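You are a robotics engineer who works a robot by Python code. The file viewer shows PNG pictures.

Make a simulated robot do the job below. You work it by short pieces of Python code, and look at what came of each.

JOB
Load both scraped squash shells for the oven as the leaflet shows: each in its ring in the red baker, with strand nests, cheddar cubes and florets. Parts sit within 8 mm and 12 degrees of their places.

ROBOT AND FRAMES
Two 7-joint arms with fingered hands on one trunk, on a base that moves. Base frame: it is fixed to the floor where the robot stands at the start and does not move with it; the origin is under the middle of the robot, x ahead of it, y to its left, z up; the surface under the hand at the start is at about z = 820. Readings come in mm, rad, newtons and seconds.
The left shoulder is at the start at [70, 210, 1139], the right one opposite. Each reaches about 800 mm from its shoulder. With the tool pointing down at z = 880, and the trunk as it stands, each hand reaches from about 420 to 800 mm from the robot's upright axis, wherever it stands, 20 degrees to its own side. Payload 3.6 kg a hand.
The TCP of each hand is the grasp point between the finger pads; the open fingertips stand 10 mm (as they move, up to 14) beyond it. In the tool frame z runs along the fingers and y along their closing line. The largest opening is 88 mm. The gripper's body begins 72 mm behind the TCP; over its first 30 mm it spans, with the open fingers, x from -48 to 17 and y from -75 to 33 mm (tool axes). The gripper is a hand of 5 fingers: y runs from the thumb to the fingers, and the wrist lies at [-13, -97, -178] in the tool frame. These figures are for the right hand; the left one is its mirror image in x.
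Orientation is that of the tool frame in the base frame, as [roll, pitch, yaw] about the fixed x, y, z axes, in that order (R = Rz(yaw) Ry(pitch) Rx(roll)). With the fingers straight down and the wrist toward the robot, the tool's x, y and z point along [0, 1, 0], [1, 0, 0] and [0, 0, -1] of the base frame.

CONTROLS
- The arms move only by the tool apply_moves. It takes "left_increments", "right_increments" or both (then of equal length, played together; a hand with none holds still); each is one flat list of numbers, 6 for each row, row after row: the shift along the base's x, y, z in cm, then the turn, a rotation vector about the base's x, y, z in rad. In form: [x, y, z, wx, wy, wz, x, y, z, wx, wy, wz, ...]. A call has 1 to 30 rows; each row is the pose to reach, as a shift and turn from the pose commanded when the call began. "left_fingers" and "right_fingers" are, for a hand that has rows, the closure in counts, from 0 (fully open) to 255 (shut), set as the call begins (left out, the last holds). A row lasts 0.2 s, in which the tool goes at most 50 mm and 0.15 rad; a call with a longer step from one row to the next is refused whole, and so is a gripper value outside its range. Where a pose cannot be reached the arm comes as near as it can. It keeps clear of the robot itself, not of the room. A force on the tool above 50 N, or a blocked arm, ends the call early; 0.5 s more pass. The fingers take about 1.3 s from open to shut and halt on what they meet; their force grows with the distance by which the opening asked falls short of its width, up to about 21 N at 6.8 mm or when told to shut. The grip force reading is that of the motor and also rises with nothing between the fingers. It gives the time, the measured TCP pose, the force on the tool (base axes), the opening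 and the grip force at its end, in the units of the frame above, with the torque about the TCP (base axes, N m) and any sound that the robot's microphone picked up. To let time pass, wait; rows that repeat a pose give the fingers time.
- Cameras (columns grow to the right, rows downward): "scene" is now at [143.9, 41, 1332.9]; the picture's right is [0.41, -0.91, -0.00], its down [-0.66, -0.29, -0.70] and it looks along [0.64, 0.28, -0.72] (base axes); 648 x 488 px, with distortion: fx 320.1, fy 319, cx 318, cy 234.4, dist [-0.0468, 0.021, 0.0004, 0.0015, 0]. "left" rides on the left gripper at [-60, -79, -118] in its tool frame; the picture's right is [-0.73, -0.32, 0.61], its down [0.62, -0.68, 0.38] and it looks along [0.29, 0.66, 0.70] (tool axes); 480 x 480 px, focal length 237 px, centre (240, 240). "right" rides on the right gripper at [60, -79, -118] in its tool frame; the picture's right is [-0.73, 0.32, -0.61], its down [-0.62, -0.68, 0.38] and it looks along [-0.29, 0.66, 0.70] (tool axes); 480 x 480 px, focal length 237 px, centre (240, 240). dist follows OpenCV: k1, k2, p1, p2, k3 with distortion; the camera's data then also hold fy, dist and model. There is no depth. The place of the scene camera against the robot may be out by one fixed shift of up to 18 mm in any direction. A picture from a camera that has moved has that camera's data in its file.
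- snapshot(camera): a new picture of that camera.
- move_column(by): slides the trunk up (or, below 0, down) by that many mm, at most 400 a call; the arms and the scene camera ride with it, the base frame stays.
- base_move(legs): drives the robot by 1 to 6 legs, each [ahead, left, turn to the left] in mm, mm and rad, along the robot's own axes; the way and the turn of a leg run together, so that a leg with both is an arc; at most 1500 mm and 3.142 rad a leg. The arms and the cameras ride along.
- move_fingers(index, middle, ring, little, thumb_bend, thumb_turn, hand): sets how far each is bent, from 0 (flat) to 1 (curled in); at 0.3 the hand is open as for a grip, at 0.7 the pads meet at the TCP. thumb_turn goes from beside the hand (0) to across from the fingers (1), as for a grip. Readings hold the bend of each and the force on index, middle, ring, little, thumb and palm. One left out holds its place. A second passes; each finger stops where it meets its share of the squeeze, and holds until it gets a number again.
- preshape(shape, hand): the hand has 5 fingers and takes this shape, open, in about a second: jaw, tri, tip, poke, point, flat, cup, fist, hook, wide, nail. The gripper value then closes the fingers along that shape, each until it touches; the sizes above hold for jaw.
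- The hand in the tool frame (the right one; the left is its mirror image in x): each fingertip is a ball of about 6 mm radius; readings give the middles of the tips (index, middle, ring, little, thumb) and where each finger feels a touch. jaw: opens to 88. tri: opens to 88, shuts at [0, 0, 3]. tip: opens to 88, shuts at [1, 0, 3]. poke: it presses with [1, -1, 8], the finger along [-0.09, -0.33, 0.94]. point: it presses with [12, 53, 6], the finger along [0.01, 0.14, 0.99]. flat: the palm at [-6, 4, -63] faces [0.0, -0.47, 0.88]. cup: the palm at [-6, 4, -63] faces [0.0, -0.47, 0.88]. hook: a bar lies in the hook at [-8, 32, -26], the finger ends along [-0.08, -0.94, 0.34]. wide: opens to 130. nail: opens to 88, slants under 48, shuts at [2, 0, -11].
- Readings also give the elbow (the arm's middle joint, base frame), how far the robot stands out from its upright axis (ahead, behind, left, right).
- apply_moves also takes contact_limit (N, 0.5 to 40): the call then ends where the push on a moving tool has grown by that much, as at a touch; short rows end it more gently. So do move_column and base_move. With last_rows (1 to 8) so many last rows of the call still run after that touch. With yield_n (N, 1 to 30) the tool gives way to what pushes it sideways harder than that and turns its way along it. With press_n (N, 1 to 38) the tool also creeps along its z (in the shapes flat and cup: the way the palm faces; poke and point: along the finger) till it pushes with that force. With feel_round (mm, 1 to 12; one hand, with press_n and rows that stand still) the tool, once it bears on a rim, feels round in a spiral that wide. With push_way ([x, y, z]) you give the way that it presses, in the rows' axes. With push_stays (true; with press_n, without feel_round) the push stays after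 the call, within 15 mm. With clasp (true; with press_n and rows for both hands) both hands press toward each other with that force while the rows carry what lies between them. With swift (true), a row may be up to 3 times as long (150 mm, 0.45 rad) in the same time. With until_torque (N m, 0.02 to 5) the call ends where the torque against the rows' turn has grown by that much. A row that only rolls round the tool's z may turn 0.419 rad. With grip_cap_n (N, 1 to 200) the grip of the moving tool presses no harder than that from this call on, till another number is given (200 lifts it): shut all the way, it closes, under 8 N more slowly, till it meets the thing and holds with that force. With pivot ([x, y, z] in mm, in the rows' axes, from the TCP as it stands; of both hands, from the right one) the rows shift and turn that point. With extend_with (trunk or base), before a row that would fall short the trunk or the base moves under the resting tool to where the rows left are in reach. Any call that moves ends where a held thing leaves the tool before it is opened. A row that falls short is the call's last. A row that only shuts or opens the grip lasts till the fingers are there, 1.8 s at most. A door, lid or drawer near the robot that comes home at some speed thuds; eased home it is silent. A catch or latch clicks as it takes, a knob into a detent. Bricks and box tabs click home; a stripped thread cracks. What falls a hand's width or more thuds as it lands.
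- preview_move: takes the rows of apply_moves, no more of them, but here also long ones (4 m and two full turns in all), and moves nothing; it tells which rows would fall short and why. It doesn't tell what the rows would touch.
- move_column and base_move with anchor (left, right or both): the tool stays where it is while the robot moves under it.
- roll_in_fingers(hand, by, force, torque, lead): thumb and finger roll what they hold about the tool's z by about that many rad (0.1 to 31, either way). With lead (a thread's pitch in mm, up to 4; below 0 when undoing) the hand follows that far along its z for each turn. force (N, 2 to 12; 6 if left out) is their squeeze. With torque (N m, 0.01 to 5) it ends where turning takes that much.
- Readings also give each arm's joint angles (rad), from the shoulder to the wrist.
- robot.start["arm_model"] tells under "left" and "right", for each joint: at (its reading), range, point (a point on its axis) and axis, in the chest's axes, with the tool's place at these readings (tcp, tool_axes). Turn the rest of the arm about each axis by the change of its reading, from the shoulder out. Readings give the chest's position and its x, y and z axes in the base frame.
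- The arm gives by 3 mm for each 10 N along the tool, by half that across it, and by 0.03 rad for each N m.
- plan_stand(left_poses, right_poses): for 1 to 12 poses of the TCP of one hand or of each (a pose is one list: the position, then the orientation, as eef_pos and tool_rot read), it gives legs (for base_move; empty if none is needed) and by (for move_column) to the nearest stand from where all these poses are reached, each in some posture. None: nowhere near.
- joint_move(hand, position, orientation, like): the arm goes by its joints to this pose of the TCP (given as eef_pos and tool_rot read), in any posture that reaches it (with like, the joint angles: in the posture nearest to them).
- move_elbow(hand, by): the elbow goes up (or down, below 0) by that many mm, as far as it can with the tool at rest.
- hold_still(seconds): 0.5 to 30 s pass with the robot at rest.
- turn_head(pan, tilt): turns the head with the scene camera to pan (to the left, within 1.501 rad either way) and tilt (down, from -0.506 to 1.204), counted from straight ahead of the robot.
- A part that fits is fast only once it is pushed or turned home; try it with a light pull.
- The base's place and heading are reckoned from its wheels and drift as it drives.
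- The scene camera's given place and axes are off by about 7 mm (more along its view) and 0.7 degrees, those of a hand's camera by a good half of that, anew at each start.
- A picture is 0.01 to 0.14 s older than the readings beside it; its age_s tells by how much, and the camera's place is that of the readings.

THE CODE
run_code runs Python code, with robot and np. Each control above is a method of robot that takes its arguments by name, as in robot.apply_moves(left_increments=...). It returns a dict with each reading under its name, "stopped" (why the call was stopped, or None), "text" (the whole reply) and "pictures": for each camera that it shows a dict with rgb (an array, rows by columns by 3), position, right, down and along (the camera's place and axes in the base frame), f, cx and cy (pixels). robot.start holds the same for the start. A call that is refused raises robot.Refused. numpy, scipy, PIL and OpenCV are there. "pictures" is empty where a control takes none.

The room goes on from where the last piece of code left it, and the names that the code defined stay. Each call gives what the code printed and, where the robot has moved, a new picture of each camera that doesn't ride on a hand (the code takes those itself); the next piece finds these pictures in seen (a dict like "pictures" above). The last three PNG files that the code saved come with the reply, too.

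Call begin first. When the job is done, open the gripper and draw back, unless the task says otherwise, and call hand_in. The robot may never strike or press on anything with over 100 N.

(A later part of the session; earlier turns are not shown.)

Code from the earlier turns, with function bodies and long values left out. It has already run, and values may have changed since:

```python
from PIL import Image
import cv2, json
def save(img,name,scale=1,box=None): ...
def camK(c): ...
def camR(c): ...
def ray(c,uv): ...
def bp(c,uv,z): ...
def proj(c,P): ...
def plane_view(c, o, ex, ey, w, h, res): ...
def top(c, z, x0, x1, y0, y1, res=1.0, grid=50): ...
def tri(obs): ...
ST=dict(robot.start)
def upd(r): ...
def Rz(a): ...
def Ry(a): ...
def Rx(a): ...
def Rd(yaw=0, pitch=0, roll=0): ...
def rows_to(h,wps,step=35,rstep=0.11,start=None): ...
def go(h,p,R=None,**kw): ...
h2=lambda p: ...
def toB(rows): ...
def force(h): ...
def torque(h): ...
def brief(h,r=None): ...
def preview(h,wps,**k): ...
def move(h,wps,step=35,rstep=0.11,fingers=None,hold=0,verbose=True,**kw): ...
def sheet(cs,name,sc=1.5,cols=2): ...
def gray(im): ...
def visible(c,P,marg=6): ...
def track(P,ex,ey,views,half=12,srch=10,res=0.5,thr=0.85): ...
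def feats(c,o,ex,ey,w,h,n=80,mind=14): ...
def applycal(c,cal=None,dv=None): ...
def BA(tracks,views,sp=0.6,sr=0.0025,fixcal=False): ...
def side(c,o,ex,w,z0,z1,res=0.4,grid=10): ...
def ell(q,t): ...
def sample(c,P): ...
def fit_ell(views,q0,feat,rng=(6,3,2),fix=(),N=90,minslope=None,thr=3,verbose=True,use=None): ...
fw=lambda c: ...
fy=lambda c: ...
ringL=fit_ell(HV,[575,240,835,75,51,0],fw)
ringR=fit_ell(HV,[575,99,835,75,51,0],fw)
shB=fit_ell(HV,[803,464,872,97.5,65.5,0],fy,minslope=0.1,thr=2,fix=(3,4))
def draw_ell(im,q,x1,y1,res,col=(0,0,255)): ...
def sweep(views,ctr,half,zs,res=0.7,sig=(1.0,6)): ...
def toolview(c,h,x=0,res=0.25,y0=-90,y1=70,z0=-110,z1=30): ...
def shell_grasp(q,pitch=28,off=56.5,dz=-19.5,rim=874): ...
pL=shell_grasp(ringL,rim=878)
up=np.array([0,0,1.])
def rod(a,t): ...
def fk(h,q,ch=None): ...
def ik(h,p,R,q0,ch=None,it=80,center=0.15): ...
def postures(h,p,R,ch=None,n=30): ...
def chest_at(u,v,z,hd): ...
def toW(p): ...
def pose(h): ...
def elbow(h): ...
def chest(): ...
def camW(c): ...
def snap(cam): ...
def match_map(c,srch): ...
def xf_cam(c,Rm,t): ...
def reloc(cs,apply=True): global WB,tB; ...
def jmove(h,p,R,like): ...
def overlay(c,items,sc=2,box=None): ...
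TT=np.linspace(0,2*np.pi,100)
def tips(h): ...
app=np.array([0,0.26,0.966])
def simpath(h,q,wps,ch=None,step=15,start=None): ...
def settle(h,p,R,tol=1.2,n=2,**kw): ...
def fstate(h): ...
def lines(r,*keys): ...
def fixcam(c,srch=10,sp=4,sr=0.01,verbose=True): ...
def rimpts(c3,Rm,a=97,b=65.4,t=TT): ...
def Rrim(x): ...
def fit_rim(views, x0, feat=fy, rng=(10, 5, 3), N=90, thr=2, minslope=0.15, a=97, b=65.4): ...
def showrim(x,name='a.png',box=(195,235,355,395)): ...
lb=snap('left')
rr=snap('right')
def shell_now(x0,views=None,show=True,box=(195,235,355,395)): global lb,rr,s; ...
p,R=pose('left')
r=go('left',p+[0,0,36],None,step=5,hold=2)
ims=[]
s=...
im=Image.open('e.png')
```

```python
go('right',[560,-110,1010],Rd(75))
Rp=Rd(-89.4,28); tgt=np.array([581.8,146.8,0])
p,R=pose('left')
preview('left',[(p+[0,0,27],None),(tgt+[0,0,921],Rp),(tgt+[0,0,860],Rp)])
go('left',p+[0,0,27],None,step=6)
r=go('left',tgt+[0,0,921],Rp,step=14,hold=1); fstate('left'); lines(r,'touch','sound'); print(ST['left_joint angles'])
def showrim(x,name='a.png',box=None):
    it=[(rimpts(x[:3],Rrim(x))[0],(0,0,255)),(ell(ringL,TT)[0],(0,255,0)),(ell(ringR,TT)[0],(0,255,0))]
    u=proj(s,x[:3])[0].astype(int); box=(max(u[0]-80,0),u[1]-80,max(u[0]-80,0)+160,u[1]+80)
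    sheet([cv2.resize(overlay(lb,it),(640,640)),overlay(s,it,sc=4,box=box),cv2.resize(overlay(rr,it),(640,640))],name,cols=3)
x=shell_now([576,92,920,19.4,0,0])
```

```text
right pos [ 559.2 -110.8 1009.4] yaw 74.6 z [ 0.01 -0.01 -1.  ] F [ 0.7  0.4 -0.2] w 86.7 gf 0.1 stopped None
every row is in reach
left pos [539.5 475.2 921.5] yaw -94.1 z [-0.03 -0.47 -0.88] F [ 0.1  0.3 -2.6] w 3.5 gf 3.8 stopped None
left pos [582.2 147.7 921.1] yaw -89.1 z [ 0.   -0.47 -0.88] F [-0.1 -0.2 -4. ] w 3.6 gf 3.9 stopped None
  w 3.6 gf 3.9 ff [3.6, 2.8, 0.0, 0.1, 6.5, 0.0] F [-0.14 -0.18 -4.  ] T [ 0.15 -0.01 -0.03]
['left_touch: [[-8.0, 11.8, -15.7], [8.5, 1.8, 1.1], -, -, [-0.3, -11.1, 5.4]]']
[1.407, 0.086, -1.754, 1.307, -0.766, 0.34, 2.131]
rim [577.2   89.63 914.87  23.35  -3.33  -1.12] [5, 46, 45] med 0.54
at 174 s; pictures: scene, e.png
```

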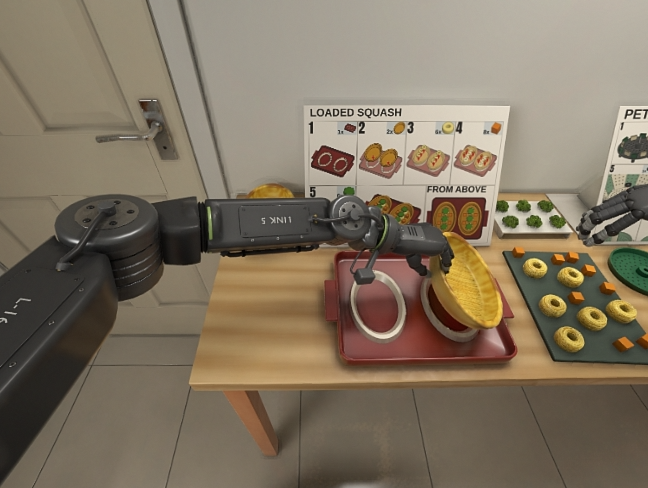

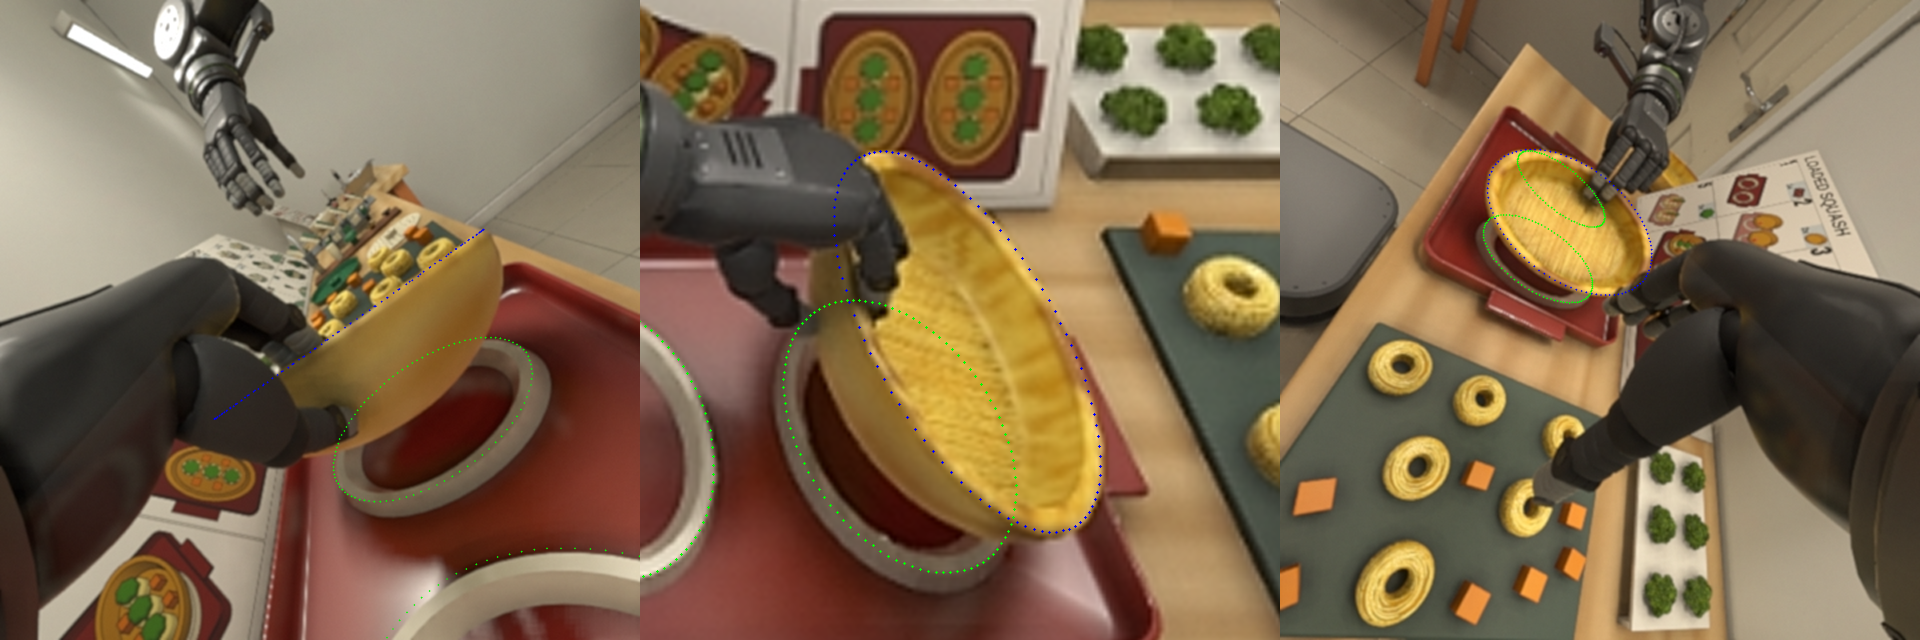

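```python
r=go('left',[581.3,150,867],Rp,step=6,hold=2,contact_limit=6); fstate('left'); lines(r,'touch','sound','left_mean')
x=shell_now([576,95,879,2,0,0])
```

```text
left pos [580.5 149.3 868.6] yaw -89.4 z [ 0.01 -0.47 -0.88] F [-0.1  0.2  0.8] w 4.1 gf 6.0 stopped None
  w 4.1 gf 6.0 ff [1.3, 7.8, 0.1, 0.0, 7.7, 0.1] F [-0.06  0.22  0.8 ] T [-0.1   0.01 -0.04]
['left_mean force: [-0.26, 0.8, 0.5]', 'left_touch: [[-8.3, -0.4, 0.8], [5.2, 2.5, 7.0], -, -, [-0.1, -8.5, 1.7]]']
rim [581.02  95.04 883.02   4.78   0.44   5.38] [20, 47, 41] med 0.54
at 177 s; pictures: scene, e.png
```

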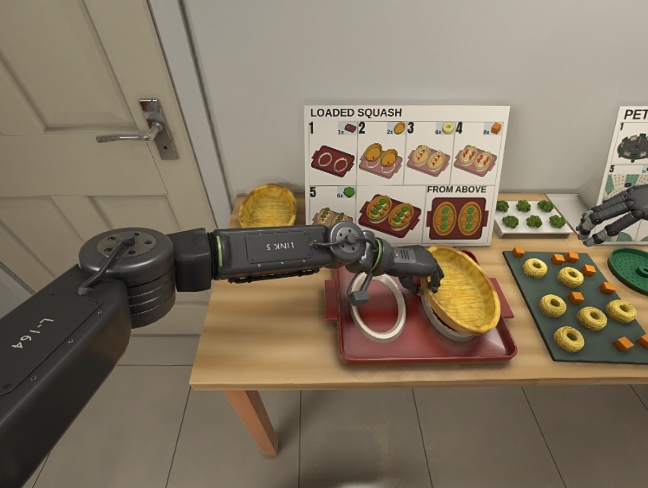

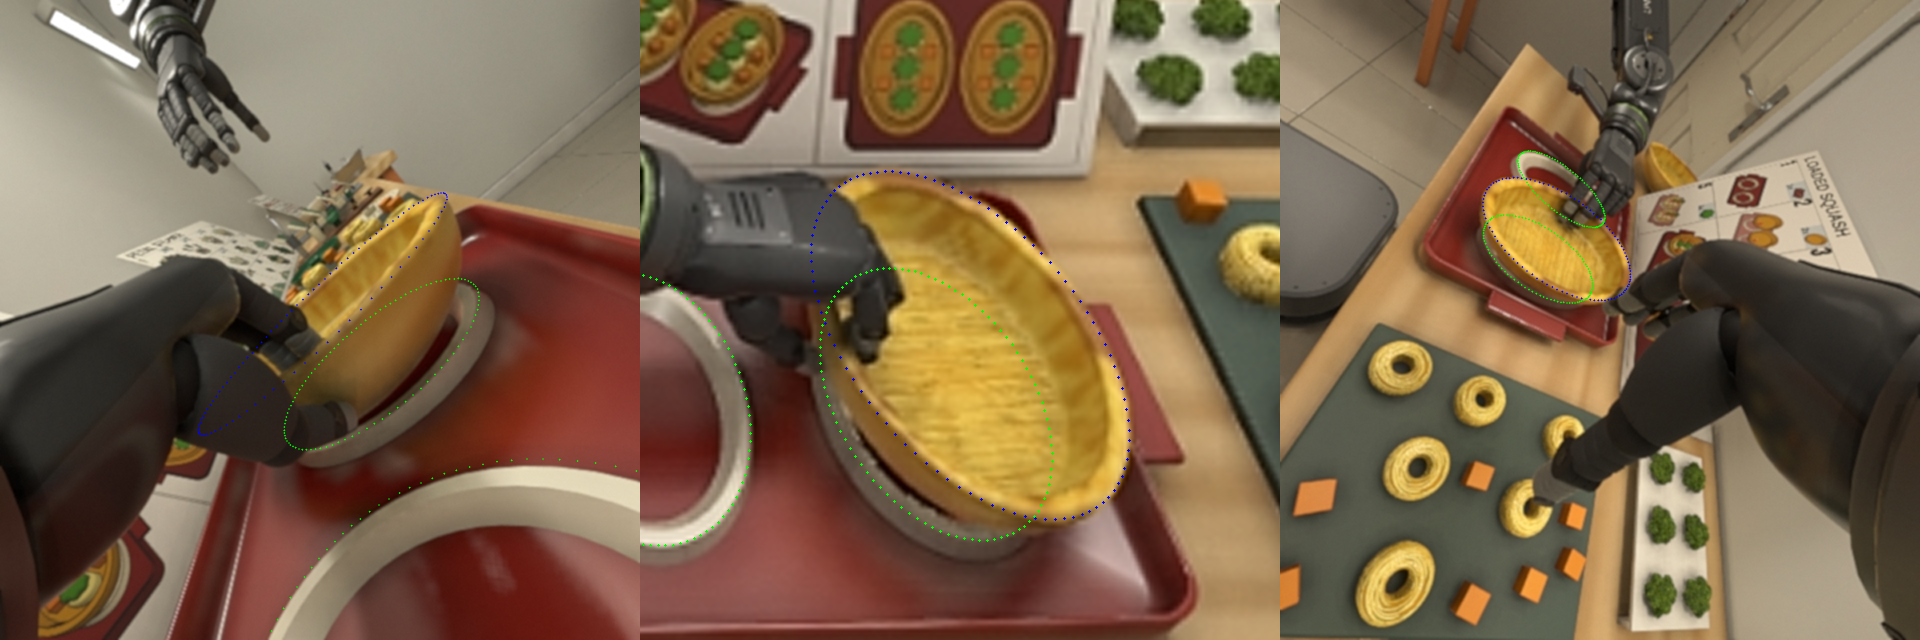

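```python
r=go('left',[579,151,866.5],Rd(-93,28),step=2,rstep=0.02,hold=2); fstate('left'); lines(r,'touch','sound','left_mean')
x=shell_now(x,show=False)
r=go('left',None,None,fingers=190,hold=3); fstate('left'); lines(r,'touch','sound','left_mean'); print(tips('left'))
x=shell_now([576,95,879,2,0,0])
```

```text
left pos [580.7 150.6 865.1] yaw -93.1 z [-0.02 -0.47 -0.88] F [ 0.1 -0.8 -0.5] w 4.0 gf 7.2 stopped None
  w 4.0 gf 7.2 ff [2.1, 7.7, 0.0, 0.0, 8.2, 0.0] F [ 0.14 -0.84 -0.5 ] T [-0.09 -0.05  0.02]
['left_mean force: [0.58, -0.32, 0.27]', 'left_touch: [[-8.0, 0.8, 0.3], [4.2, 1.1, 6.3], -, -, [-0.2, -9.6, 2.6]]']
rim [580.54  97.37 882.5    2.15   0.14   7.08] [22, 47, 44] med 0.49
left pos [580.6 151.2 865. ] yaw -92.9 z [-0.02 -0.47 -0.88] F [ 0.3 -0.3 -0.2] w 22.3 gf 0.1 stopped None
  w 22.3 gf 0.1 ff [0.0, 0.1, 0.0, 0.1, 0.0, 0.1] F [ 0.26 -0.25 -0.2 ] T [0.   0.   0.02]
['left_mean force: [0.09, -0.27, -0.17]']
[[572.06 135.57 870.46]
 [586.69 133.85 870.55]
 [602.23 176.65 903.34]
 [612.62 180.23 907.85]
 [581.21 165.76 853.93]]
rim [579.2   97.59 881.62   1.96  -1.11   5.44] [23, 48, 43] med 0.50
at 180 s; pictures: scene, e.png
```

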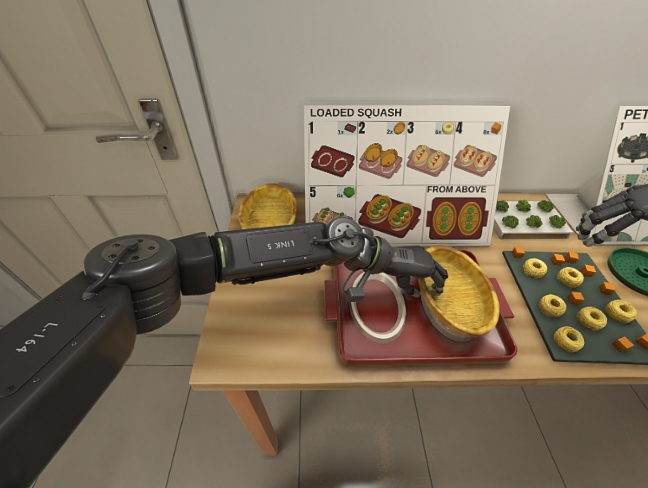

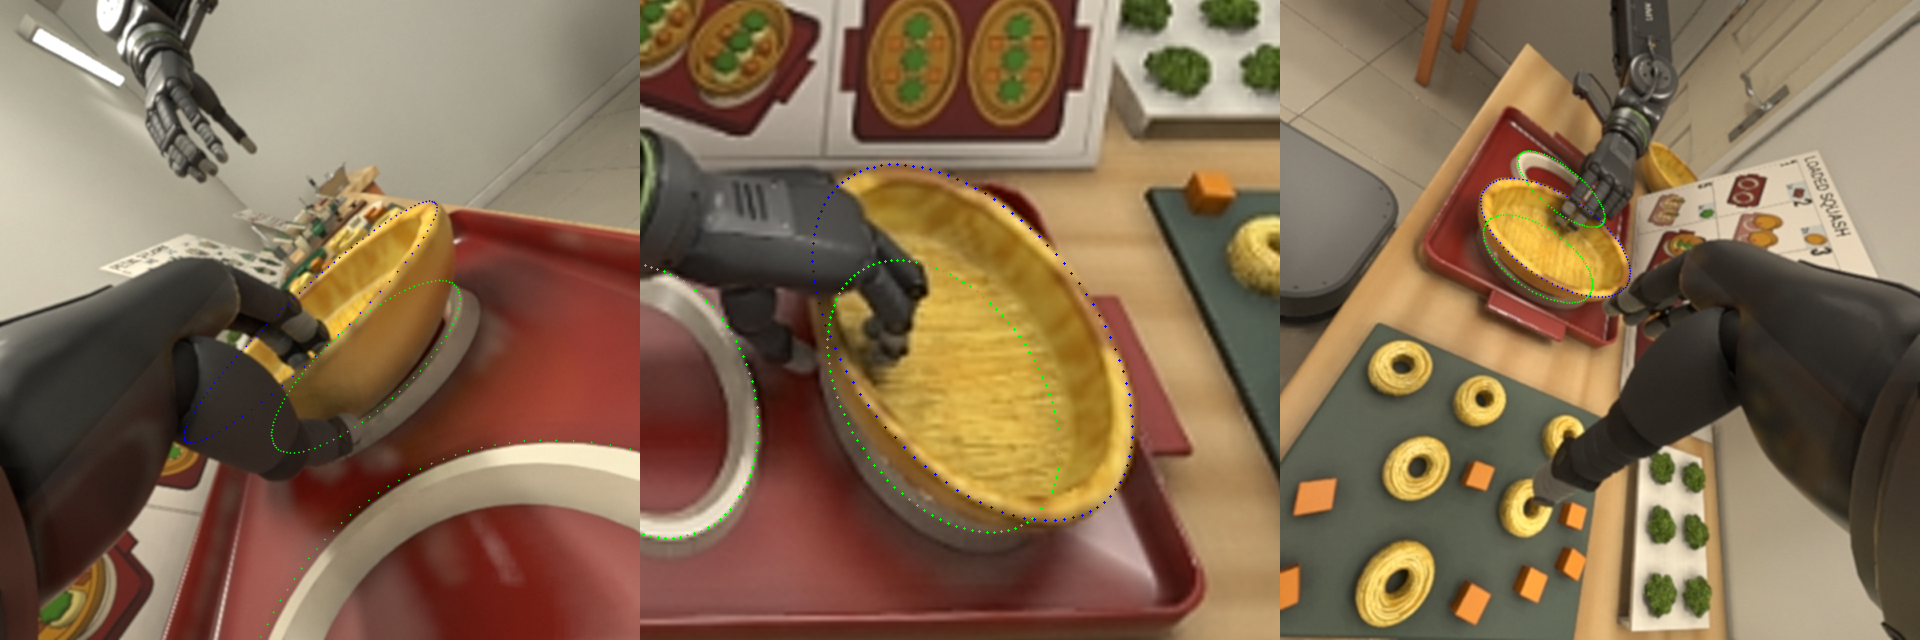

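```python
p,R=pose('left'); go('left',p+45*app,None,step=6,contact_limit=4)
go('left',[560,380,1000],Rd(-88,25),step=30)
vs=[snap('left'),snap('right')]
go('right',[590,20,1010],Rd(45),hold=1); vs.append(snap('right'))
go('right',[620,60,1020],Rd(15),hold=1); vs.append(snap('right'))
reloc(vs[2:],apply=False)
for c in vs: fixcam(c,sp=2,sr=0.003)
s=fixcam(snap('scene'))
x=fit_rim(vs+[s],x,rng=(5,3,2))
print(fit_ell(vs+[s],ringL,fw))
sheet([draw_ell(draw_ell(top(c,x[2],450,700,0,200,0.4),[576.2,95.9,0,97,65.4,-.15],700,200,.4),ringR,700,200,.4,(0,255,0)) for c in (vs[2],vs[3],s)],'a.png',cols=3)
```

```text
left pos [580.9 163.3 908.3] yaw -92.9 z [-0.02 -0.47 -0.88] F [0.8 0.  0.4] w 22.3 gf 0.1 stopped None
left pos [ 557.8  379.5 1000.2] yaw -88.2 z [ 0.01 -0.42 -0.91] F [ 0.5 -0.5 -0.5] w 22.3 gf 0.1 stopped None
right pos [ 591.4   19.1 1010.7] yaw 45.4 z [-0.01  0.01 -1.  ] F [ 0.8 -0.7  0.1] w 86.7 gf 0.1 stopped None
right pos [ 619.6   60.3 1020.2] yaw 15.2 z [-0.  0. -1.] F [ 0.4 -0.1  1. ] w 86.7 gf 0.1 stopped None
reloc [ 0.24  0.01 -0.34] [57, 58] med 0.22
fixcam left 8 [0.99 0.57 1.22] [ 0.07 -0.04 -0.03]
fixcam right 37 [0.87 0.19 1.  ] [ 0.05  0.03 -0.09]
fixcam right 57 [ 1.46  0.06 -0.84] [-0.07  0.05 -0.16]
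fixcam right 58 [ 0.4  -0.22 -0.32] [ 0.07  0.04 -0.12]
fixcam scene 76 [ 2.09 -2.15 -0.  ] [-0.02 -0.08 -0.1 ]
rim [579.07  97.86 882.71   1.88  -1.     5.57] [33, 46, 88, 67, 52] med 0.48
[576.65 237.91 834.84  76.1   51.62   0.24] n 365 views 5 med 0.28
[576.65 237.91 834.84  76.1   51.62   0.24]
at 188 s; pictures: scene, a.png
```

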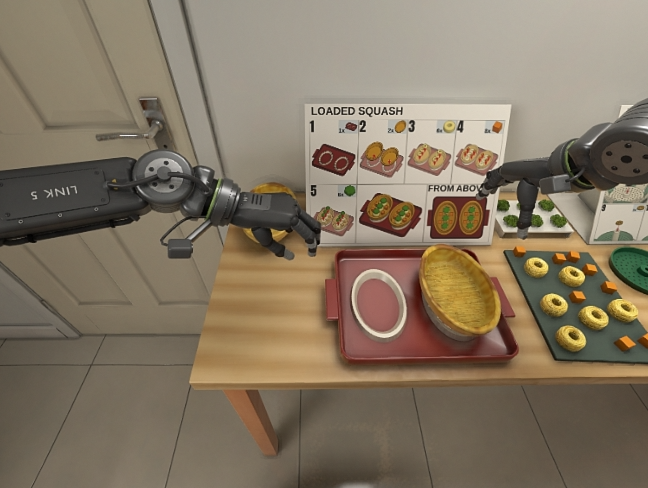

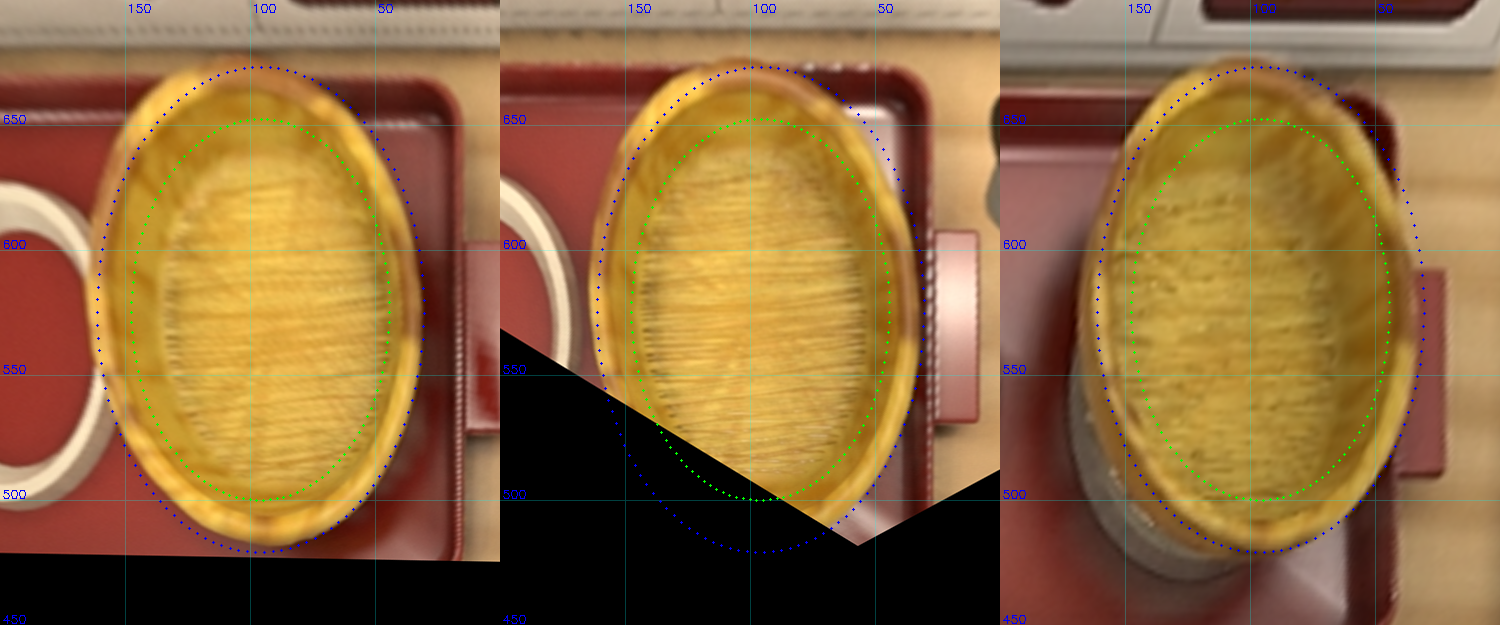

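```python
go('right',[560,-110,1010],Rd(75))
Rn=Rd(-92,25)
go('left',[645,200,930],Rn,fingers=232,step=30,hold=1)
def tip_off(h,i,R): return R@np.array(ST[h+'_fingertips'][i])
off=tip_off('left',0,Rn); print(off)
go('left',np.array([638,170,876])-off,Rn,step=10,hold=1,contact_limit=4); print(tips('left')[[0,1,4]])
r=go('left',np.array([641,153,876])-off,Rn,step=2,hold=2,contact_limit=5); print(tips('left')[0]); fstate('left'); lines(r,'touch','sound','left_mean')
x=shell_now([577,96,881,1,0,1])
```

```text
right pos [ 559.2 -109.1 1010. ] yaw 74.5 z [ 0. -0. -1.] F [0.6 0.2 0.2] w 86.7 gf 0.0 stopped None
left pos [644.2 199.4 930.3] yaw -91.7 z [-0.02 -0.42 -0.91] F [ 0.3 -0.9  0. ] w 8.2 gf 0.0 stopped None
[ -7.37 -10.45   2.12]
left pos [646.1 179.8 871.6] yaw -91.8 z [-0.01 -0.43 -0.9 ] F [ 0.4  0.5 -0.5] w 8.2 gf 0.0 stopped None
[[638.72 169.32 873.77]
 [653.02 169.07 873.25]
 [645.55 188.97 864.29]]
left pos [650.8 165.2 875.2] yaw -91.9 z [-0.01 -0.42 -0.91] F [0.7 1.5 1. ] w 7.9 gf 0.0 stopped None
[643.08 156.18 876.49]
  w 7.9 gf 0.0 ff [1.0, 0.0, 0.1, 0.1, 0.0, 0.0] F [0.7 1.5 1. ] T [0.01 0.05 0.02]
['left_mean force: [0.24, 0.89, 0.3]', 'left_touch: [[-10.8, 18.1, 0.5], -, -, -, -]']
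rim [578.61  96.57 882.19   0.95  -0.27   1.25] [38, 55, 49] med 0.61
at 199 s; pictures: scene, e.png
```

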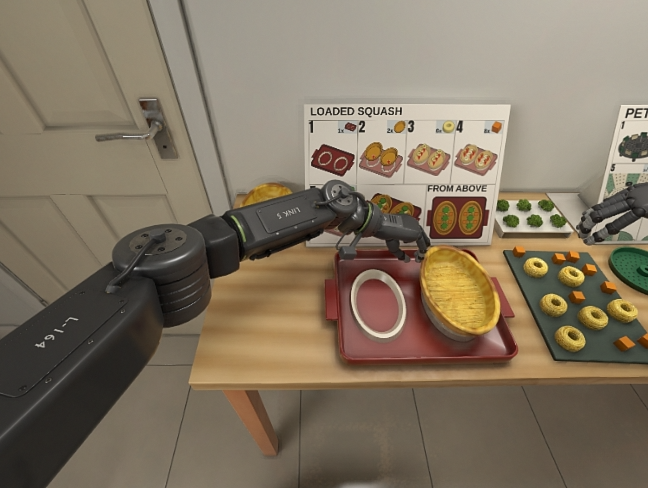

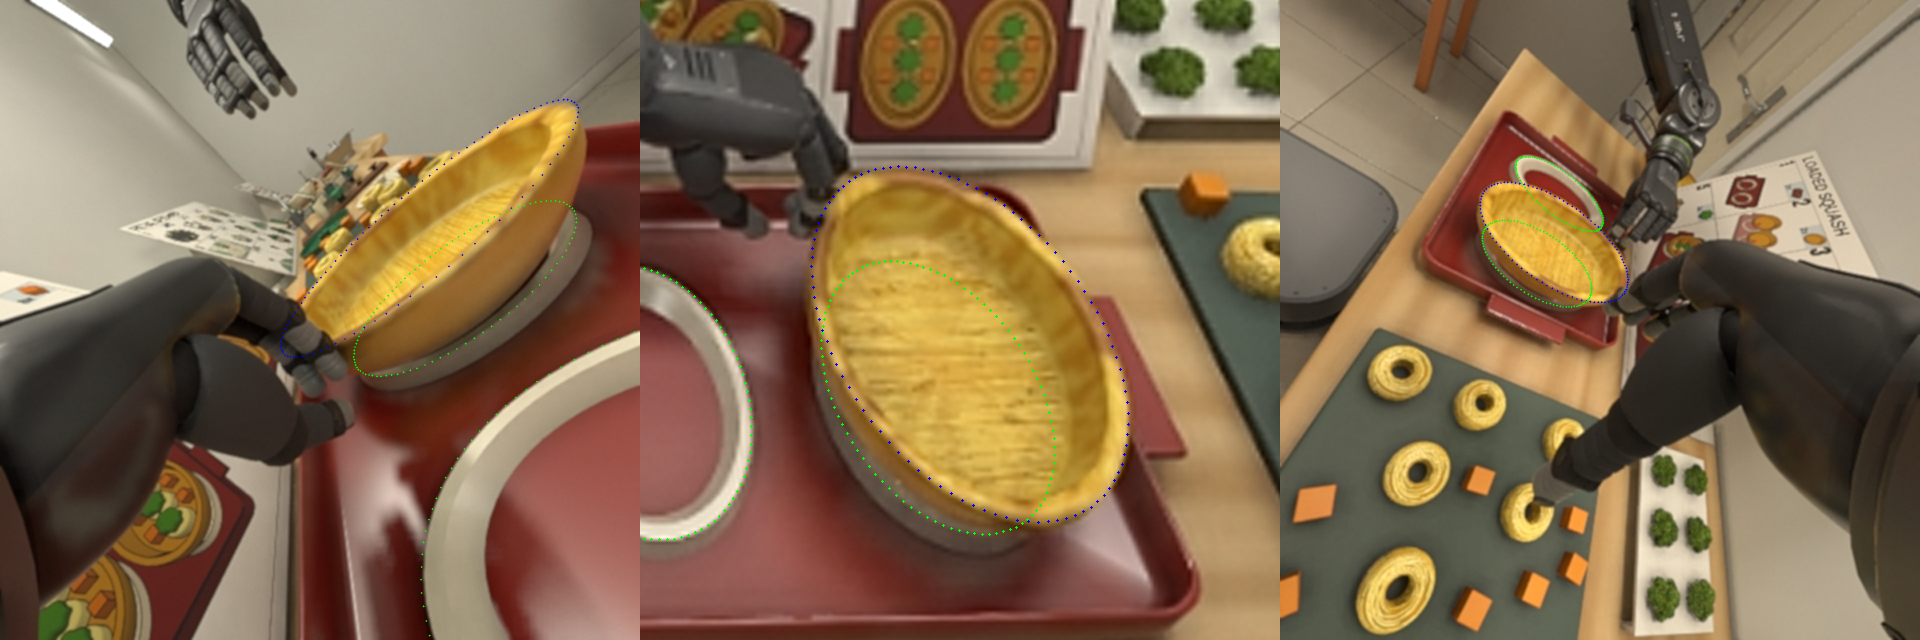

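```python
p,R=pose('left'); go('left',p+[0,-1.5,0],None,step=1,hold=1); fstate('left')
p,R=pose('left'); move('left',[(p+[3,8,0],None),(p+[3,8,35],None)],step=10)
go('left',np.array([692,100,910])-off,Rn,step=25,hold=1)
go('left',np.array([690,98,876])-off,Rn,step=8,hold=1,contact_limit=4); print(tips('left')[[0,1,4]])
r=go('left',np.array([678.5,98,876])-off,Rn,step=1.5,hold=2,contact_limit=3.5); print(tips('left')[0]); fstate('left'); lines(r,'touch','sound','left_mean')
p,R=pose('left'); move('left',[(p+[7,0,0],None),(p+[7,0,45],None)],step=10)
go('left',[600,350,1000],Rd(-88,25),step=30)
vs=[snap('left'),snap('right')]
go('right',[590,20,1010],Rd(45),hold=1); vs.append(snap('right'))
for c in vs: fixcam(c,sp=2,sr=0.003,verbose=False)
s=fixcam(snap('scene'))
x=fit_rim(vs+[s],x,rng=(5,3,2)); shR=x.copy()
print(fit_ell(vs+[s],ringL,fw))
```

```text
left pos [650.6 163.5 874.6] yaw -91.9 z [-0.02 -0.42 -0.91] F [ 0.4  0.5 -0.7] w 7.9 gf 0.0 stopped None
  w 7.9 gf 0.0 ff [0.8, 0.1, 0.1, 0.0, 0.0, 0.1] F [ 0.41  0.53 -0.7 ] T [ 0.03  0.   -0.03]
left pos [653.2 172.1 910.5] yaw -91.9 z [-0.01 -0.42 -0.91] F [0.1 0.9 0.2] w 8.0 gf 0.0 stopped None
left pos [675.2 142.9 907.3] yaw -92.2 z [-0.02 -0.42 -0.91] F [ 0.2  0.3 -0.3] w 7.9 gf 0.0 stopped None
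left pos [675.4 142.4 907.6] yaw -92.2 z [-0.01 -0.42 -0.91] F [ 0.4  0.2 -0.5] w 7.9 gf 0.1 stopped None
[[666.93 132.67 909.99]
 [682.3  131.58 909.17]
 [674.97 151.61 900.37]]
Traceback (most recent call last):
  File "code46", line 6, in <module>
    r=go('left',np.array([678.5,98,876])-off,Rn,step=1.5,hold=2,contact_limit=3.5); print(tips('left')[0]); fstate('left'); lines(r,'touch','sound','left_mean')
  File "code4", line 46, in go
    def go(h,p,R=None,**kw): return move(h,[(p,R)],**kw)
                                    ~~~~^^^^^^^^^^^^^^^^
  File "code10", line 19, in move
    if len(rows)>30: raise Exception('too many rows %d'%len(rows))
                     ^^^^^^^^^^^^^^^^^^^^^^^^^^^^^^^^^^^^^^^^^^^^^
Exception: too many rows 35
at 203 s; pictures: scene
```

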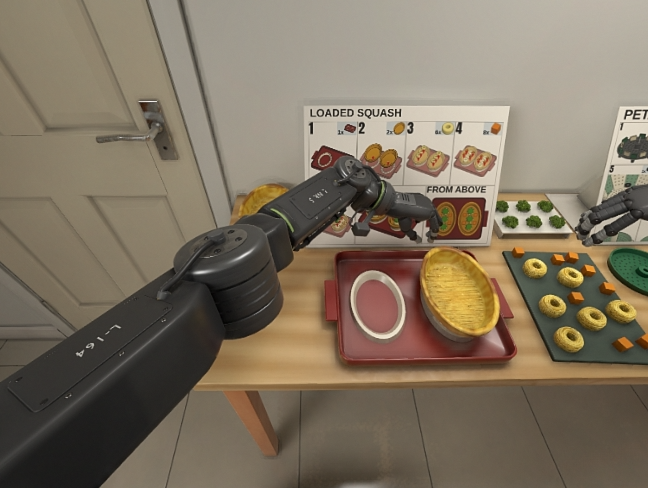

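```python
LOG=[]
def move(h,wps,step=35,rstep=0.11,fingers=None,hold=0,verbose=True,**kw):
    rows=toB(rows_to(h,wps,step,rstep))
    if hold: rows=np.vstack([rows]+[rows[-1:]]*hold)
    if len(rows)>30: raise Exception('too many rows %d'%len(rows))
    a={h+'_increments':[float(x) for x in rows.ravel()]}
    if fingers is not None: a[h+'_fingers']=int(fingers)
    r=upd(robot.apply_moves(**a,**kw)); LOG.append(r['text'])
    if verbose: brief(h)
    for t in r['text'].split('\n'):
        key=t.split(':')[0]
        if key not in KNOWN and 'touch' not in key and 'mean force' not in key and 'joints allow' not in key: print('  !!',t)
    return r
KNOWN=set(robot.start.keys())
p,R=pose('left'); r=go('left',p+[-15,25,40],None,step=10)
go('left',[600,350,1000],Rd(-88,25),step=30)
vs=[snap('left'),snap('right')]
go('right',[590,20,1010],Rd(45),hold=1); vs.append(snap('right'))
for c in vs: fixcam(c,sp=2,sr=0.003,verbose=False)
s=fixcam(snap('scene'))
x=fit_rim(vs+[s],x,rng=(5,3,2)); shR=x.copy()
print(fit_ell(vs+[s],ringL,fw))
```

```text
left pos [659.9 166.7 949.6] yaw -92.4 z [-0.01 -0.42 -0.91] F [-0.5  0.9  0.4] w 7.9 gf 0.1 stopped None
left pos [ 598.   351.2 1000.2] yaw -88.1 z [ 0.02 -0.42 -0.91] F [-0.3 -0.   0.7] w 7.9 gf 0.1 stopped None
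right pos [ 589.2   18.9 1010.3] yaw 45.2 z [-0.01  0.   -1.  ] F [0.3 0.9 0.1] w 86.7 gf 0.1 stopped None
fixcam scene 74 [ 1.86 -1.69 -0.91] [-0.06 -0.15 -0.14]
rim [578.69  95.1  881.96   0.34  -0.17   0.5 ] [42, 41, 79, 52] med 0.52
[576.69 237.96 834.73  76.1   51.66   0.06] n 324 views 4 med 0.26
[576.69 237.96 834.73  76.1   51.66   0.06]
at 208 s; pictures: scene
```

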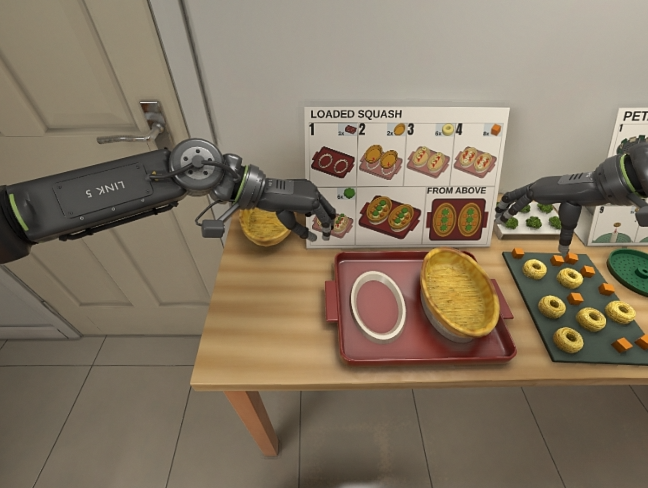

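```python
go('right',[540,-110,1050],Rd(45))
q=ST['left_joint angles']; print(q)
eB=np.array([shB[0]-87,shB[1],859]); RB=Rd(0,15)
wps=[([640,470,1000],Rd(-40,15)),(eB+[-10,0,90],RB),(eB,RB),(eB+[-200,0,0],RB)]
Q,PT=simpath('left',q,wps); print(Q[::4])
preview('left',wps)
```

```text
right pos [ 541.4 -108.3 1051.9] yaw 45.1 z [ 0. -0. -1.] F [0.6 0.7 0.4] w 86.7 gf 0.1 stopped None
[1.457, 0.684, -1.541, 1.717, -0.916, 0.653, 2.258]
   err 143.2 margin 0.00 maxstep 0.27 |q6|min 0.01 [ 1.46  0.68 -1.54  1.72 -0.92  0.65  2.26] [ 1.88  0.24 -2.56  2.39  0.36 -1.41  2.58] elbow [ 470.  637. 1230.]
[[ 1.46  0.68 -1.54  1.72 -0.92  0.65  2.26]
 [ 1.57  0.77 -1.67  1.82 -1.05  0.51  2.51]
 [ 1.74  0.82 -1.87  1.9  -1.27  0.37  2.87]
 [ 2.21  0.65 -2.48  1.96 -1.07  0.01  3.  ]
 [ 2.39  0.51 -2.57  2.03 -0.59 -0.16  2.76]
 [ 2.37  0.49 -2.57  2.04  0.11 -0.28  2.2 ]
 [ 2.24  0.49 -2.57  1.99  0.46 -0.5   1.96]
 [ 2.18  0.4  -2.54  1.94  0.57 -0.67  2.04]
 [ 2.12  0.29 -2.52  1.84  0.71 -0.8   2.12]
 [ 1.97  0.27 -2.53  1.77  0.58 -0.83  2.19]
 [ 1.87  0.27 -2.53  1.75  0.48 -0.87  2.25]
 [ 1.9   0.31 -2.53  1.98  0.42 -1.05  2.34]
 [ 1.89  0.32 -2.53  2.18  0.38 -1.23  2.42]
 [ 1.86  0.29 -2.53  2.35  0.35 -1.41  2.51]]
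left hand would fall short: row 9 (row 9: joint 3, 6 at its end (1 is at the shoulder); short by 8.0 mm and 0.0 rad; another posture of the arm reaches the last pose; with extend_with the robot looks for a place from which the rows are in reach)
at 209 s; pictures: scene
```

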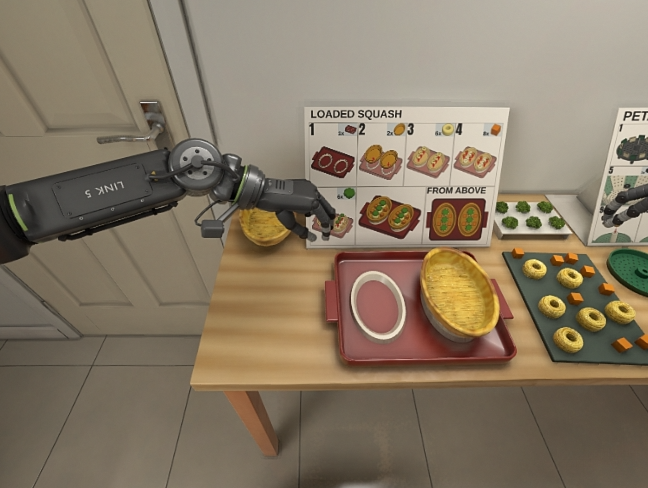

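```python
RB=Rd(0,10)
for q0_ in ([1.9,1.3,-1.87,1.94,1.28,-1.0,0.63],[1.5,1.0,-1.5,1.9,1.4,-1.0,0.7],[-0.5,2.16,0.48,2.2,1.3,-0.86,1.19],[1.2,0.8,-1.2,1.9,1.5,-1.0,0.7]):
    q,e,mg,pts=ik('left',eB+[-60,0,170],RB,q0_,it=40,center=0.03); print(q,e,mg,pts[3].round())
    if e<1: Q,PT=simpath('left',q,[(eB+[-10,0,90],RB),(eB,RB),(eB+[-200,0,0],RB),(eB+[-200,0,120],RB)])
```

```text
[ 1.91  0.66 -1.88  2.02  0.93 -1.24  1.55] 2.2521389641885622e-13 0.17080801421710778 [ 425.  746. 1240.]
   err 39.4 margin 0.00 maxstep 0.10 |q6|min 0.99 [ 1.91  0.66 -1.88  2.02  0.93 -1.24  1.55] [ 2.1   0.58 -2.18  2.51  0.79 -1.38  2.12] elbow [ 418.  728. 1283.]
[ 1.73  0.69 -1.67  2.02  0.87 -1.36  1.45] 7.270010251437445e-14 0.049980875958805404 [ 430.  752. 1199.]
   err 54.8 margin 0.00 maxstep 0.12 |q6|min 1.06 [ 1.73  0.69 -1.67  2.02  0.87 -1.36  1.45] [ 2.09  0.58 -2.18  2.51  0.79 -1.38  2.11] elbow [ 419.  729. 1281.]
[-0.99  2.57  0.97  2.02  1.01 -1.05  1.69] 11.262473383651791 0.0 [ 411.  727. 1297.]
[ 1.68  0.69 -1.61  2.02  0.85 -1.39  1.42] 3.3050733530655855e-13 0.02161369305854066 [ 431.  753. 1189.]
   err 58.5 margin 0.00 maxstep 0.13 |q6|min 1.07 [ 1.68  0.69 -1.61  2.02  0.85 -1.39  1.42] [ 2.09  0.58 -2.17  2.51  0.79 -1.39  2.11] elbow [ 419.  729. 1280.]
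at 209 s; pictures: none, as the robot has not moved
```

```python
for u,v,hd,pit,yw in [(20,375,0,10,0),(0,320,0,10,0),(0,320,0,20,0),(20,300,0,15,-8),(-20,340,0,15,0)]:
    ch=chest_at(u,v,1155,hd); RB=Rd(yw,pit)
    q,e,mg,pts=ik('left',eB+[-60,0,150],RB,[1.91,0.66,-1.88,2.02,0.93,-1.24,1.55],ch,it=40,center=0.03); print((u,v,hd,pit,yw),q,round(e,1),round(mg,2),pts[3].round())
    if e<1: Q,PT=simpath('left',q,[(eB+[-10,0,90],RB),(eB,RB),(eB+[-215,0,0],RB),(eB+[-215,0,60],RB)],ch)
    g=shell_grasp([584,463,0,0,0,0])
    q,e,mg,pts=ik('left',g[0]+100*up,g[1],[1.35,1.08,-1.51,1.83,-0.61,0.9,1.8],ch,it=40,center=0.03)
    if e<1: simpath('left',q,[g,(g[0]+60*up,g[1]),(pL[0]+60*up,pL[1]),pL],ch)
```

```text
(20, 375, 0, 10, 0) [ 1.83  0.52 -1.89  1.63  0.97 -1.06  1.36] 0.0 0.35 [ 360.  712. 1219.]
   err 0.0 margin 0.04 maxstep 0.09 |q6|min 0.78 [ 1.83  0.52 -1.89  1.63  0.97 -1.06  1.36] [ 1.66  0.67 -1.95  2.24  0.58 -1.37  1.8 ] elbow [ 345.  753. 1168.]
   err 0.0 margin 0.27 maxstep 0.04 |q6|min 0.73 [ 1.37  0.78 -1.53  1.19 -0.51  1.13  1.62] [ 1.22  0.28 -1.59  1.03 -0.59  0.76  1.64] elbow [ 372.  641. 1053.]
(0, 320, 0, 10, 0) [ 1.8   0.63 -1.86  1.58  0.99 -0.99  1.21] 0.0 0.42 [ 327.  687. 1207.]
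   err 0.0 margin 0.16 maxstep 0.10 |q6|min 0.68 [ 1.8   0.63 -1.86  1.58  0.99 -0.99  1.21] [ 1.62  0.86 -1.91  2.22  0.55 -1.25  1.63] elbow [ 287.  745. 1157.]
   err 0.0 margin 0.04 maxstep 0.06 |q6|min 0.87 [ 1.37  0.74 -1.5   0.94 -0.5   1.34  1.52] [ 1.22  0.34 -1.55  0.95 -0.56  0.89  1.57] elbow [ 348.  606. 1054.]
(0, 320, 0, 20, 0) [ 1.75  0.68 -1.85  1.71  0.69 -0.99  1.41] 0.0 0.42 [ 320.  701. 1193.]
   err 0.0 margin 0.08 maxstep 0.09 |q6|min 0.70 [ 1.75  0.68 -1.85  1.71  0.69 -0.99  1.41] [ 1.49  0.89 -1.88  2.29  0.26 -1.33  1.71] elbow [ 280.  751. 1131.]
   err 0.0 margin 0.04 maxstep 0.06 |q6|min 0.87 [ 1.37  0.74 -1.5   0.94 -0.5   1.34  1.52] [ 1.22  0.34 -1.55  0.95 -0.56  0.89  1.57] elbow [ 348.  606. 1054.]
(20, 300, 0, 15, -8) [ 1.77  0.79 -1.84  1.75  0.88 -0.87  1.15] 0.0 0.54 [ 319.  708. 1195.]
   err 0.0 margin 0.18 maxstep 0.08 |q6|min 0.58 [ 1.77  0.79 -1.84  1.75  0.88 -0.87  1.15] [ 1.47  1.06 -1.81  2.34  0.37 -1.14  1.49] elbow [ 261.  763. 1132.]
   err 0.0 margin 0.07 maxstep 0.05 |q6|min 0.82 [ 1.36  0.84 -1.5   1.04 -0.49  1.32  1.52] [ 1.21  0.46 -1.56  1.12 -0.57  0.84  1.59] elbow [ 357.  619. 1055.]
(-20, 340, 0, 15, 0) [ 1.76  0.56 -1.85  1.53  0.86 -0.97  1.29] 0.0 0.44 [ 318.  690. 1199.]
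   err 0.0 margin 0.13 maxstep 0.11 |q6|min 0.65 [ 1.76  0.56 -1.85  1.53  0.86 -0.97  1.29] [ 1.56  0.79 -1.88  2.17  0.44 -1.28  1.68] elbow [ 283.  748. 1145.]
   err 24.5 margin 0.00 maxstep 0.11 |q6|min 0.93 [ 1.38  0.63 -1.5   0.8  -0.5   1.37  1.52] [ 1.23  0.2  -1.56  0.72 -0.52  0.97  1.52] elbow [ 337.  583. 1056.]
at 209 s; pictures: none, as the robot has not moved
```

```python
go('left',[600,400,1070],Rd(-80,20),step=30)
upd(robot.base_move(legs=[[-92,-30,0]])); print(ST['stopped'],chest()[0])
s=snap('scene'); reloc([s])
RB=Rd(0,10); P_=np.array([600,440,1060.])
q,e,mg,pts=ik('left',P_,Rd(-15,10),[1.8,0.63,-1.86,1.58,0.99,-0.99,1.21],it=40,center=0.03); print(q,e,mg)
if e<1: jmove('left',P_,Rd(-15,10),q)
l1=snap('left')
go('left',[650,470,990],Rd(-20,5),step=20,rstep=0.06,hold=2); l2=snap('left'); reloc([l1,l2])
go('left',[660,480,950],Rd(-5,10),step=20,rstep=0.06,hold=2); l3=snap('left'); print(ST['left_joint angles'])
s=fixcam(snap('scene'))
xB=fit_rim([l1,l2,l3,s],[799,463.5,875,0,0,0],rng=(6,4,3))
sheet([overlay(c,[(rimpts(xB[:3],Rrim(xB))[0],(0,0,255))]) for c in (l2,l3)],'a.png')
```

```text
left pos [ 601.1  398.8 1068.9] yaw -79.8 z [ 0.06 -0.34 -0.94] F [-0.1 -0.2  0.1] w 7.9 gf 0.0 stopped None
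None [  11.35  347.61 1162.6 ]
reloc [ 4.53 -3.28 -0.12] [78] med 0.09
reloc [-0.01 -0.01 -0.01] [78] med 0.09
[ 1.89  0.73 -1.8   1.86  1.09 -1.    1.09] 7.439270445679148e-14 0.40931310994968073
left pos [ 599.9  440.2 1060.4] yaw -15.0 z [ 0.17 -0.04 -0.98] F [0.5 0.7 0.9] w 7.9 gf 0.1 stopped None
[1.854, 0.738, -1.738, 1.869, 1.077, -1.045, 1.072] [ 328.26  737.66 1225.8 ]
left pos [650.5 470.8 990.8] yaw -19.7 z [ 0.08 -0.03 -1.  ] F [0.7 0.1 0.3] w 7.9 gf 0.0 stopped None
reloc [-2.53  2.85  0.07] [76, 50] med 0.23
reloc [-0.01 -0.01  0.  ] [76, 50] med 0.24
left pos [658.6 477.7 948.3] yaw -5.1 z [ 0.18 -0.01 -0.98] F [-0.3 -0.5 -0.4] w 7.9 gf 0.0 stopped None
[1.616, 0.665, -1.806, 1.621, 0.813, -0.925, 1.22]
fixcam scene 82 [ 0.53 -1.59 -0.37] [-0.03 -0.1  -0.08]
rim [802.7  463.15 877.44   0.77   2.45   2.53] [28, 31, 41, 34] med 0.44
at 219 s; pictures: scene, a.png
```

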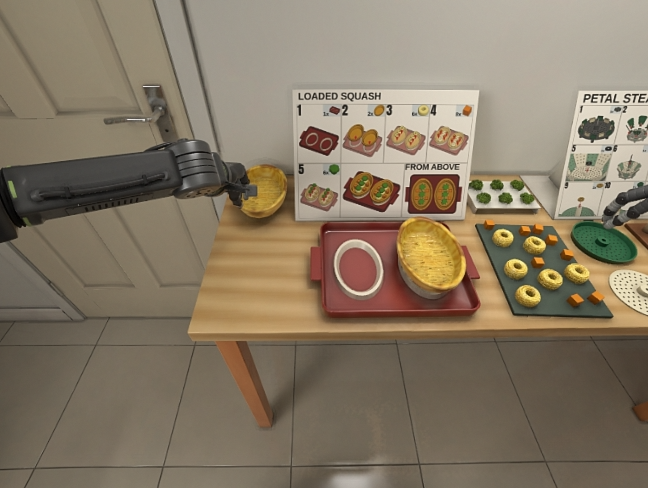

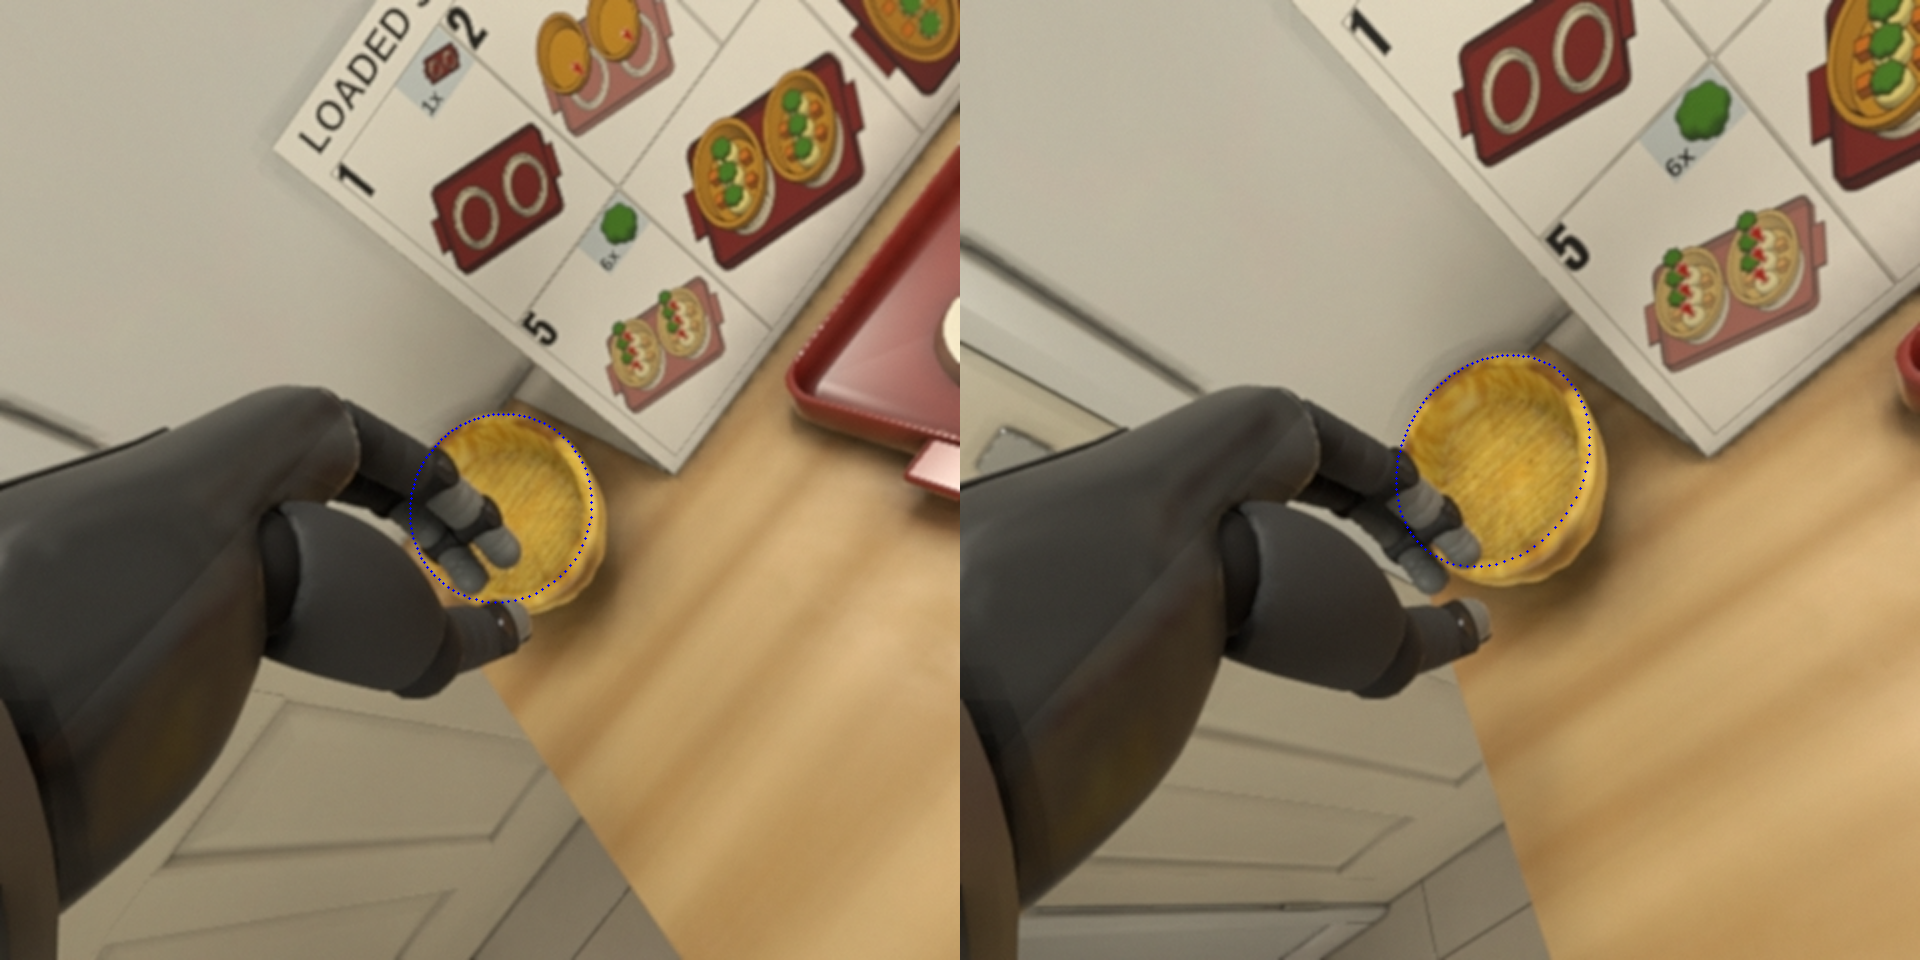

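```python
RB=Rd(0,14); eB=np.array([712,462,862.])
go('left',eB+[-8,0,45],RB,fingers=130,step=15,hold=2)
go('left',eB,RB,step=6,hold=1,contact_limit=4); print(tips('left')[[0,1,4]]); l1=snap('left')
r=go('left',None,None,fingers=246,hold=5); fstate('left'); lines(r,'touch','sound','left_mean'); print(tips('left')[[0,1,4]]); l2=snap('left')
sheet([l1,l2],'a.png')
```

```text
left pos [704.9 464.6 905.8] yaw -0.4 z [ 0.24  0.   -0.97] F [ 0.4 -0.8  0.3] w 42.4 gf 0.0 stopped None
left pos [711.1 461.4 861.9] yaw 0.3 z [ 0.25 -0.   -0.97] F [0.5 0.4 0.6] w 42.4 gf 0.1 stopped None
[[737.4  453.32 865.26]
 [738.63 467.82 865.86]
 [684.61 461.98 851.59]]
left pos [711.2 460.5 863.4] yaw 0.3 z [ 0.25 -0.   -0.97] F [-0.7  0.6  0.1] w 8.5 gf 13.5 stopped None
  w 8.5 gf 13.5 ff [7.1, 5.3, 0.0, 0.0, 11.6, 0.0] F [-0.69  0.64  0.1 ] T [-0.02 -0.02  0.04]
['left_mean force: [0.3, 0.25, 0.23]', 'left_touch: [[-7.8, 6.5, 3.8], [9.2, 5.5, 3.4], -, -, [1.1, -8.0, 1.5]]']
[[720.95 451.71 863.39]
 [721.88 468.71 862.68]
 [700.72 460.72 859.2 ]]
at 226 s; pictures: scene, a.png
```

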